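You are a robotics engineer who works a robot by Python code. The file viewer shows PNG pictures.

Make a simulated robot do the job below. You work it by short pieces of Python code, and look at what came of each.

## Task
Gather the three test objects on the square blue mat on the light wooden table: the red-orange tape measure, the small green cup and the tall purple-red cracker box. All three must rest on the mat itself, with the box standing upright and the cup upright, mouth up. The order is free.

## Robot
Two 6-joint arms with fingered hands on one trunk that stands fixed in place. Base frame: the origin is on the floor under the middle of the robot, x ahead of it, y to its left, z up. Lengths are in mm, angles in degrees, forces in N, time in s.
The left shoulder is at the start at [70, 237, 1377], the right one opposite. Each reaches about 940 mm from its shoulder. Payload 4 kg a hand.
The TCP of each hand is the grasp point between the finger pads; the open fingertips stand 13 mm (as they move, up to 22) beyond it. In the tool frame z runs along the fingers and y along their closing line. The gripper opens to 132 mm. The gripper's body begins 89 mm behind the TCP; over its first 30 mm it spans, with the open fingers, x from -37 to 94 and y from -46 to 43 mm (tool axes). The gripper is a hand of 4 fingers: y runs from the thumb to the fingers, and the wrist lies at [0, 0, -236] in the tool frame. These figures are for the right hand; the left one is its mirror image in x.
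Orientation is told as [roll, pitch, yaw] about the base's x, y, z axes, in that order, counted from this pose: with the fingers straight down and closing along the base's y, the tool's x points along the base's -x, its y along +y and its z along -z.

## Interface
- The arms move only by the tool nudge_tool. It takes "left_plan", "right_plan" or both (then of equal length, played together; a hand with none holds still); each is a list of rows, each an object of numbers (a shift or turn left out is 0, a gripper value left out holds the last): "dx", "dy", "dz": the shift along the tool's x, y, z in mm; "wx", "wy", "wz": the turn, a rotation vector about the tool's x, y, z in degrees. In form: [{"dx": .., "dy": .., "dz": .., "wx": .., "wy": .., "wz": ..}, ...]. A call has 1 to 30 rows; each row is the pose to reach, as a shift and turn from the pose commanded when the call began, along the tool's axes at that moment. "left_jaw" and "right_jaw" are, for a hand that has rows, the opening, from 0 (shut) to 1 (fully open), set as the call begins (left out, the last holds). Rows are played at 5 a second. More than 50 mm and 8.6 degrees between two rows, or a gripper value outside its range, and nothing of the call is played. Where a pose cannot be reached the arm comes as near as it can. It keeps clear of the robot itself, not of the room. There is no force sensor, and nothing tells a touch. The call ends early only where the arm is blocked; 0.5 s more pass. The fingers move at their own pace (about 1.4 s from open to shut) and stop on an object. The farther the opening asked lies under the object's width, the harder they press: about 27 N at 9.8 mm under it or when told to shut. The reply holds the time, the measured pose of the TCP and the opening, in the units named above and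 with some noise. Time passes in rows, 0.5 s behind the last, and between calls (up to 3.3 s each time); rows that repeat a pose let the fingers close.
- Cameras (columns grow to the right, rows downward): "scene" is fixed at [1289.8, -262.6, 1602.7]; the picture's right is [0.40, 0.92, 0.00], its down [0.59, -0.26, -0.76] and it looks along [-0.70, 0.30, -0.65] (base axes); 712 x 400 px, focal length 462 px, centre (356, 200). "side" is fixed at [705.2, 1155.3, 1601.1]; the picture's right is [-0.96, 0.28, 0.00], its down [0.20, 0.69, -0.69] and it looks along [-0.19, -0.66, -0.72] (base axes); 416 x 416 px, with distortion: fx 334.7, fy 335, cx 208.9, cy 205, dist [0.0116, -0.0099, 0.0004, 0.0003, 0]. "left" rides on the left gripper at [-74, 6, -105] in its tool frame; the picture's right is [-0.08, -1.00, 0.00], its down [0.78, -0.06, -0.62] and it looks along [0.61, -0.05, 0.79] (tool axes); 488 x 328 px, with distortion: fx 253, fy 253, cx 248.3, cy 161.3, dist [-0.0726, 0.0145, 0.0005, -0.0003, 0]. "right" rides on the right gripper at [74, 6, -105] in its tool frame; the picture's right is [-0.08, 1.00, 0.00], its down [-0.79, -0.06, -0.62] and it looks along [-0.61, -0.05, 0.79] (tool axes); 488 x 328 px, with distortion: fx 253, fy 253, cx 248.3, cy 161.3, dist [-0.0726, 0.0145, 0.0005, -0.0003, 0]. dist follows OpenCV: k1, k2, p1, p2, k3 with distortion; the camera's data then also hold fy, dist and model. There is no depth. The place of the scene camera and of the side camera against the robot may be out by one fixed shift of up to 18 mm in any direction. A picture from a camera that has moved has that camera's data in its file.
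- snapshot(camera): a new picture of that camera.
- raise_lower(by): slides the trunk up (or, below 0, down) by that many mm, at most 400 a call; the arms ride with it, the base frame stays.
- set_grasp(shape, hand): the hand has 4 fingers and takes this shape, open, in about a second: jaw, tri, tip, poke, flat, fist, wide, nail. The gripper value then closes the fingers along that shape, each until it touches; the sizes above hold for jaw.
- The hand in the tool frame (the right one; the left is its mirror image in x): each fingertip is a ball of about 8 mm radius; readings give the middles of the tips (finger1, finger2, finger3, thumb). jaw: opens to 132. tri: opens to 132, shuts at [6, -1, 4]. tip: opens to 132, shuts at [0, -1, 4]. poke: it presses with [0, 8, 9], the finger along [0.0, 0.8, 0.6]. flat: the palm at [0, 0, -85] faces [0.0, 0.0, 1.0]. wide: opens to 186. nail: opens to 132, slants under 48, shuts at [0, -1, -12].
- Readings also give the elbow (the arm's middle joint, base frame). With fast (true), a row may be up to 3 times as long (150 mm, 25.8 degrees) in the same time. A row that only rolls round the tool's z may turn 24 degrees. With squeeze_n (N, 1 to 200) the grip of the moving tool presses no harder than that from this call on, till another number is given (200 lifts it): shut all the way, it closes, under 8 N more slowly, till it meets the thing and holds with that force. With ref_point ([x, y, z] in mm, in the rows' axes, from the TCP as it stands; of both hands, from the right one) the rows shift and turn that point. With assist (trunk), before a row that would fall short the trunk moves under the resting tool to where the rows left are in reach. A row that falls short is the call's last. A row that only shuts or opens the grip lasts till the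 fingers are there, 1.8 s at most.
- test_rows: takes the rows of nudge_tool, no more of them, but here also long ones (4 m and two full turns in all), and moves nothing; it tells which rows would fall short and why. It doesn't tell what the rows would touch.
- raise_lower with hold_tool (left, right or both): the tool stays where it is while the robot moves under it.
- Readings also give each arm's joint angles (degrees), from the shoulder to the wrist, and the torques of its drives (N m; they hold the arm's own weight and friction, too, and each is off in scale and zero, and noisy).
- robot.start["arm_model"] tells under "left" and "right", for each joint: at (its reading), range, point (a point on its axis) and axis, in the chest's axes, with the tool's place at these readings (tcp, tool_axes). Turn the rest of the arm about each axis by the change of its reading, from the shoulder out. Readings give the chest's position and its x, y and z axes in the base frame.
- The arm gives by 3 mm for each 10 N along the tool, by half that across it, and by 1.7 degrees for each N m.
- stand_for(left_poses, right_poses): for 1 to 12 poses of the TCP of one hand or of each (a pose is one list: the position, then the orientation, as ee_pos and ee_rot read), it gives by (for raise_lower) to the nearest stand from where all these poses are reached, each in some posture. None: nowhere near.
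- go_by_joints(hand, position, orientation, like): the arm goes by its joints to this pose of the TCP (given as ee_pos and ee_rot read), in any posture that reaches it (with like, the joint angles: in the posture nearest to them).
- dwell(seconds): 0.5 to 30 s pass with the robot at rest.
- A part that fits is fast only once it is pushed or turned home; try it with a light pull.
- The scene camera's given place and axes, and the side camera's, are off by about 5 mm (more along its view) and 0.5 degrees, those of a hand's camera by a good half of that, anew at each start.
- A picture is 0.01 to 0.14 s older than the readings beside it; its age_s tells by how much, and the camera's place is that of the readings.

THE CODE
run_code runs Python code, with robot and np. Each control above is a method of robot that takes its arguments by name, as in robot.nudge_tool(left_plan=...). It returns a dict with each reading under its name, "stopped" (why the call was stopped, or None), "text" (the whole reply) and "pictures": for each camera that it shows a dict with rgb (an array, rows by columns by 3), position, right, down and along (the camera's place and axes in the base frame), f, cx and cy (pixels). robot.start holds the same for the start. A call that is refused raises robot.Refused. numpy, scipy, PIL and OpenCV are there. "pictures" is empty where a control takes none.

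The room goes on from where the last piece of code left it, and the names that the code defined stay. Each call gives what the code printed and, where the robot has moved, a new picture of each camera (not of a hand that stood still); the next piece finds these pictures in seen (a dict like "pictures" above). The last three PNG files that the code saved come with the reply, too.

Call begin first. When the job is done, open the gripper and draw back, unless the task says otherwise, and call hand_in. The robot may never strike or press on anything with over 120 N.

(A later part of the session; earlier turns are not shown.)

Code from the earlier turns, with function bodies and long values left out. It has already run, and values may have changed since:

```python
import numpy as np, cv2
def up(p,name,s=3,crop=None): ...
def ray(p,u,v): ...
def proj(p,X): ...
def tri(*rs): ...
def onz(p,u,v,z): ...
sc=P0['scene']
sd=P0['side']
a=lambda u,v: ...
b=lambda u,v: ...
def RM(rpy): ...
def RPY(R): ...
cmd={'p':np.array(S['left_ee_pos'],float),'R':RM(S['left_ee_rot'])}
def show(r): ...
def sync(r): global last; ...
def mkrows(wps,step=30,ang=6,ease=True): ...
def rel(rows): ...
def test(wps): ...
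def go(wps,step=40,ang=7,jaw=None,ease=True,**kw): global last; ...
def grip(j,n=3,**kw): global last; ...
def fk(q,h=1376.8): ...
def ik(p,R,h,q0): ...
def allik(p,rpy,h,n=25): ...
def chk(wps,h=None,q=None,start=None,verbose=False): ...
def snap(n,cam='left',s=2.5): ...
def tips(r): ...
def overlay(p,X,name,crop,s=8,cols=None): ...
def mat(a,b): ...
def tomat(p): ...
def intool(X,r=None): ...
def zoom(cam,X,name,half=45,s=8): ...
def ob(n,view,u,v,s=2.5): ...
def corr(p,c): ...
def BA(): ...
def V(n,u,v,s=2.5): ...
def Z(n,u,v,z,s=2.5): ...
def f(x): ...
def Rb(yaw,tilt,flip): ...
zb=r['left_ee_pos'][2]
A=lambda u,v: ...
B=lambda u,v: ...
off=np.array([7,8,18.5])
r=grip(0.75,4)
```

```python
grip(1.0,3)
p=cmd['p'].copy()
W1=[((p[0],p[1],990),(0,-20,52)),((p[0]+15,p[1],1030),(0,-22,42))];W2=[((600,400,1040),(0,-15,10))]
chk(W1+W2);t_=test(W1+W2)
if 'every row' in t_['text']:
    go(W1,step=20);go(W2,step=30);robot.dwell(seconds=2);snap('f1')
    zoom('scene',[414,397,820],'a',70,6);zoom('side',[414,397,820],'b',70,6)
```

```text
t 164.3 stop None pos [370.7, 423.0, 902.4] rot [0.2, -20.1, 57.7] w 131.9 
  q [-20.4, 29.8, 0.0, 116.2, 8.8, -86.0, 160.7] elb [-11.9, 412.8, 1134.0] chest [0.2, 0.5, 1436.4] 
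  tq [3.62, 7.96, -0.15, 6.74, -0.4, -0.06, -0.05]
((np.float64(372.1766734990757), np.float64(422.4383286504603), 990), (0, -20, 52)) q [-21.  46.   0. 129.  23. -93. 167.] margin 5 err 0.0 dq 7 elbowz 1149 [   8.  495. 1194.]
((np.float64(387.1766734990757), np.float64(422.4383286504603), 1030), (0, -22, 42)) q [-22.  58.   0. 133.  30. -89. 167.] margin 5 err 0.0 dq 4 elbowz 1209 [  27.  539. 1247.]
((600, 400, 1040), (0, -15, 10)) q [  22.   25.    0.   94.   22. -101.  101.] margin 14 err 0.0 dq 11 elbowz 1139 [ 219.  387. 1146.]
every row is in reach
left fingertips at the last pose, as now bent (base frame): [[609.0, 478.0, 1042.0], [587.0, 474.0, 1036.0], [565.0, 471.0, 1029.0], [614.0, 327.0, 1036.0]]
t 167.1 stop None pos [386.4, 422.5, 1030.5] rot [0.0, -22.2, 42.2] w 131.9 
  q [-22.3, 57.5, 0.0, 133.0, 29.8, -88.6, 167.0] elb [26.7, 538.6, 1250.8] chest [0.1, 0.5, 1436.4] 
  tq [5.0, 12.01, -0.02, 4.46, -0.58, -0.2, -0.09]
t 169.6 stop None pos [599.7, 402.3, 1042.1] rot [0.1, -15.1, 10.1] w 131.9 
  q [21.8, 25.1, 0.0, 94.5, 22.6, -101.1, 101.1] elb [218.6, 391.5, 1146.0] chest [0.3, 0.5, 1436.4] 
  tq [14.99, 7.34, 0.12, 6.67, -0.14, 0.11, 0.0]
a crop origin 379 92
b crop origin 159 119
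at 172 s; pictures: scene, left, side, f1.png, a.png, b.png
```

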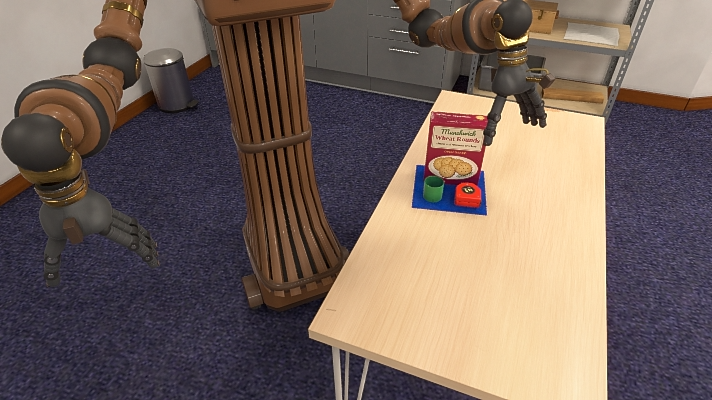

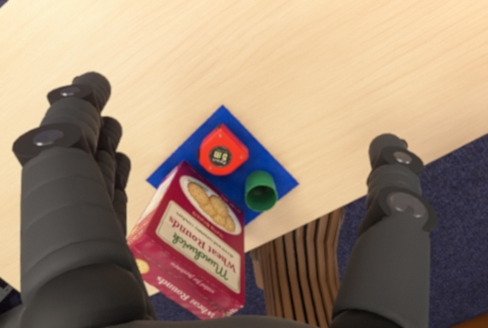

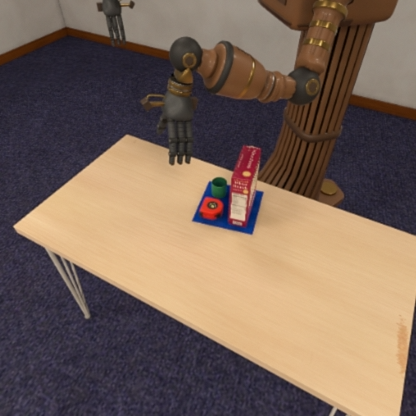

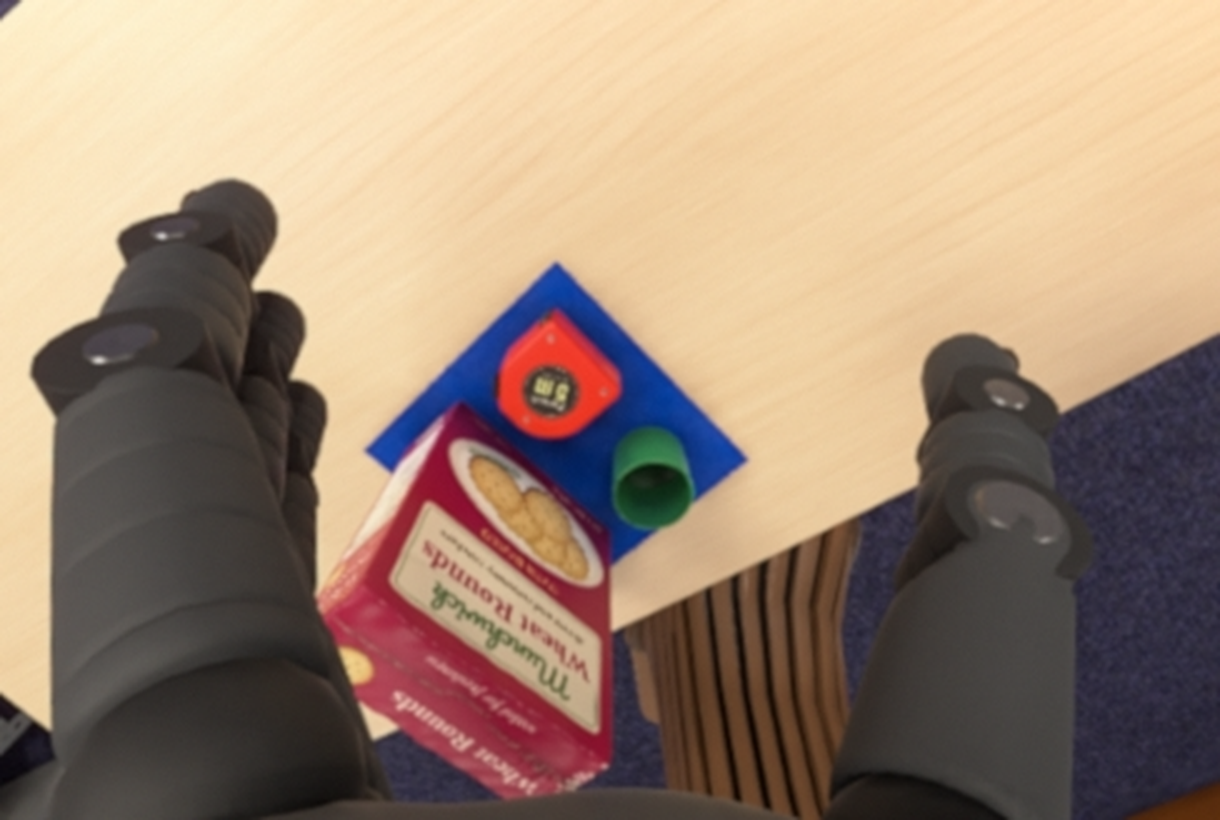

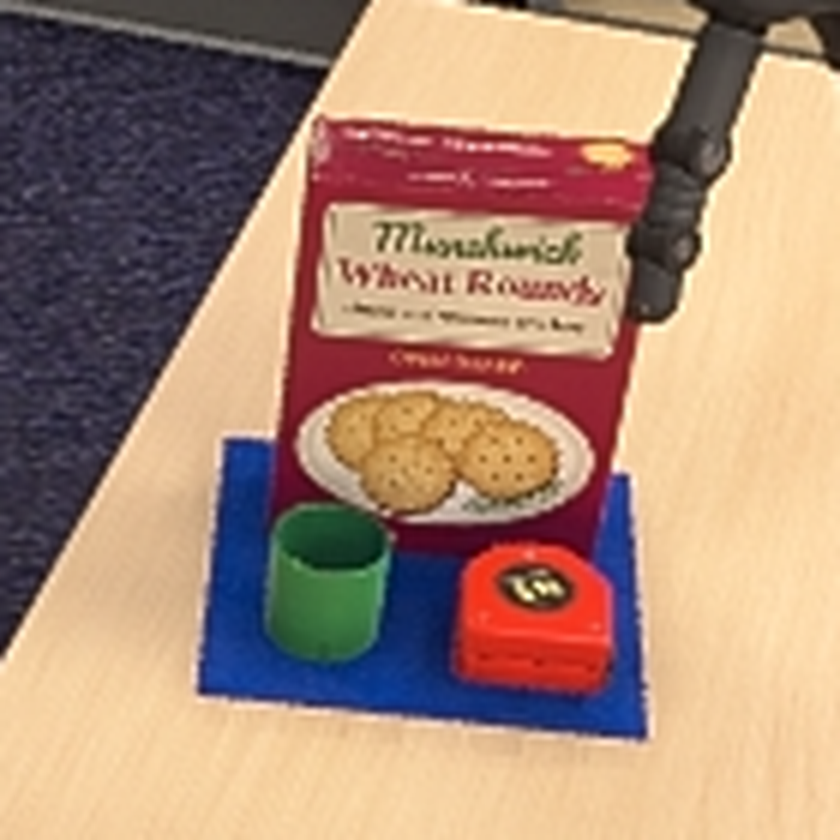

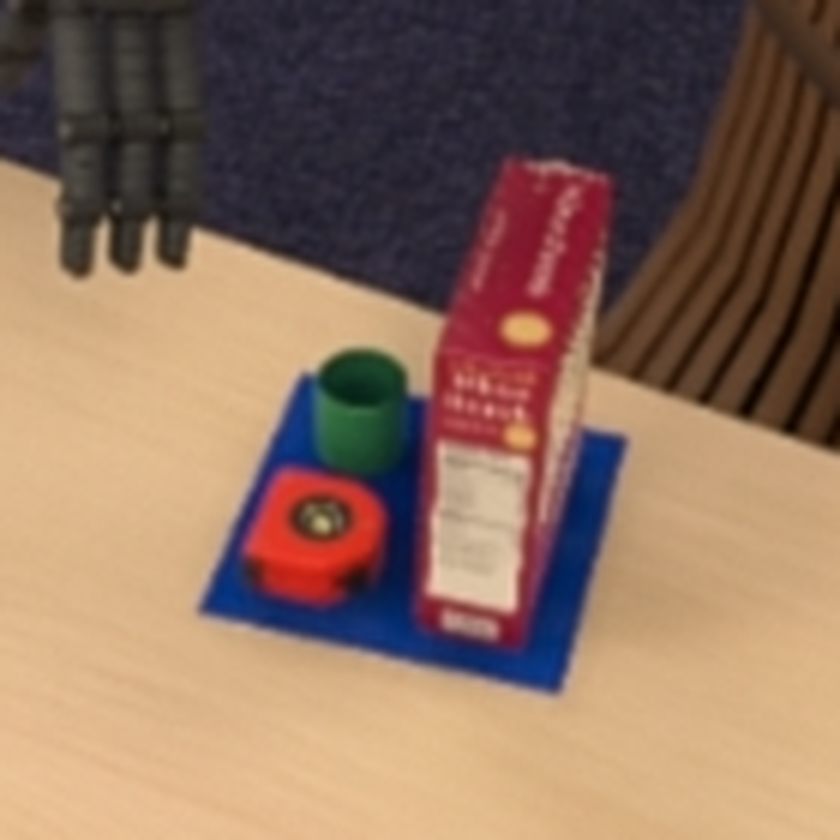

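```python
print('mat corners',tomat([Z('f1',*uv,739.5) for uv in [(556,262),(747,460),(365,451)]]))
print('box front bottom',tomat([Z('f1',*uv,740) for uv in [(461,401),(610,528)]]))
print('cup rim centre',tomat(Z('f1',653,494,796)),'tape logo',tomat(Z('f1',550,392,777)))
```

```text
mat corners [[ 102.3  102.2]
 [-103.2  101.8]
 [ 101.8 -103.5]]
box front bottom [[ 78.9 -19.2]
 [-75.3 -15.9]]
cup rim centre [-47.8  49.9] tape logo [47.7 45.8]
at 172 s; pictures: none, as the robot has not moved
```

Request:
hand_in()

```text
Handed in.
```

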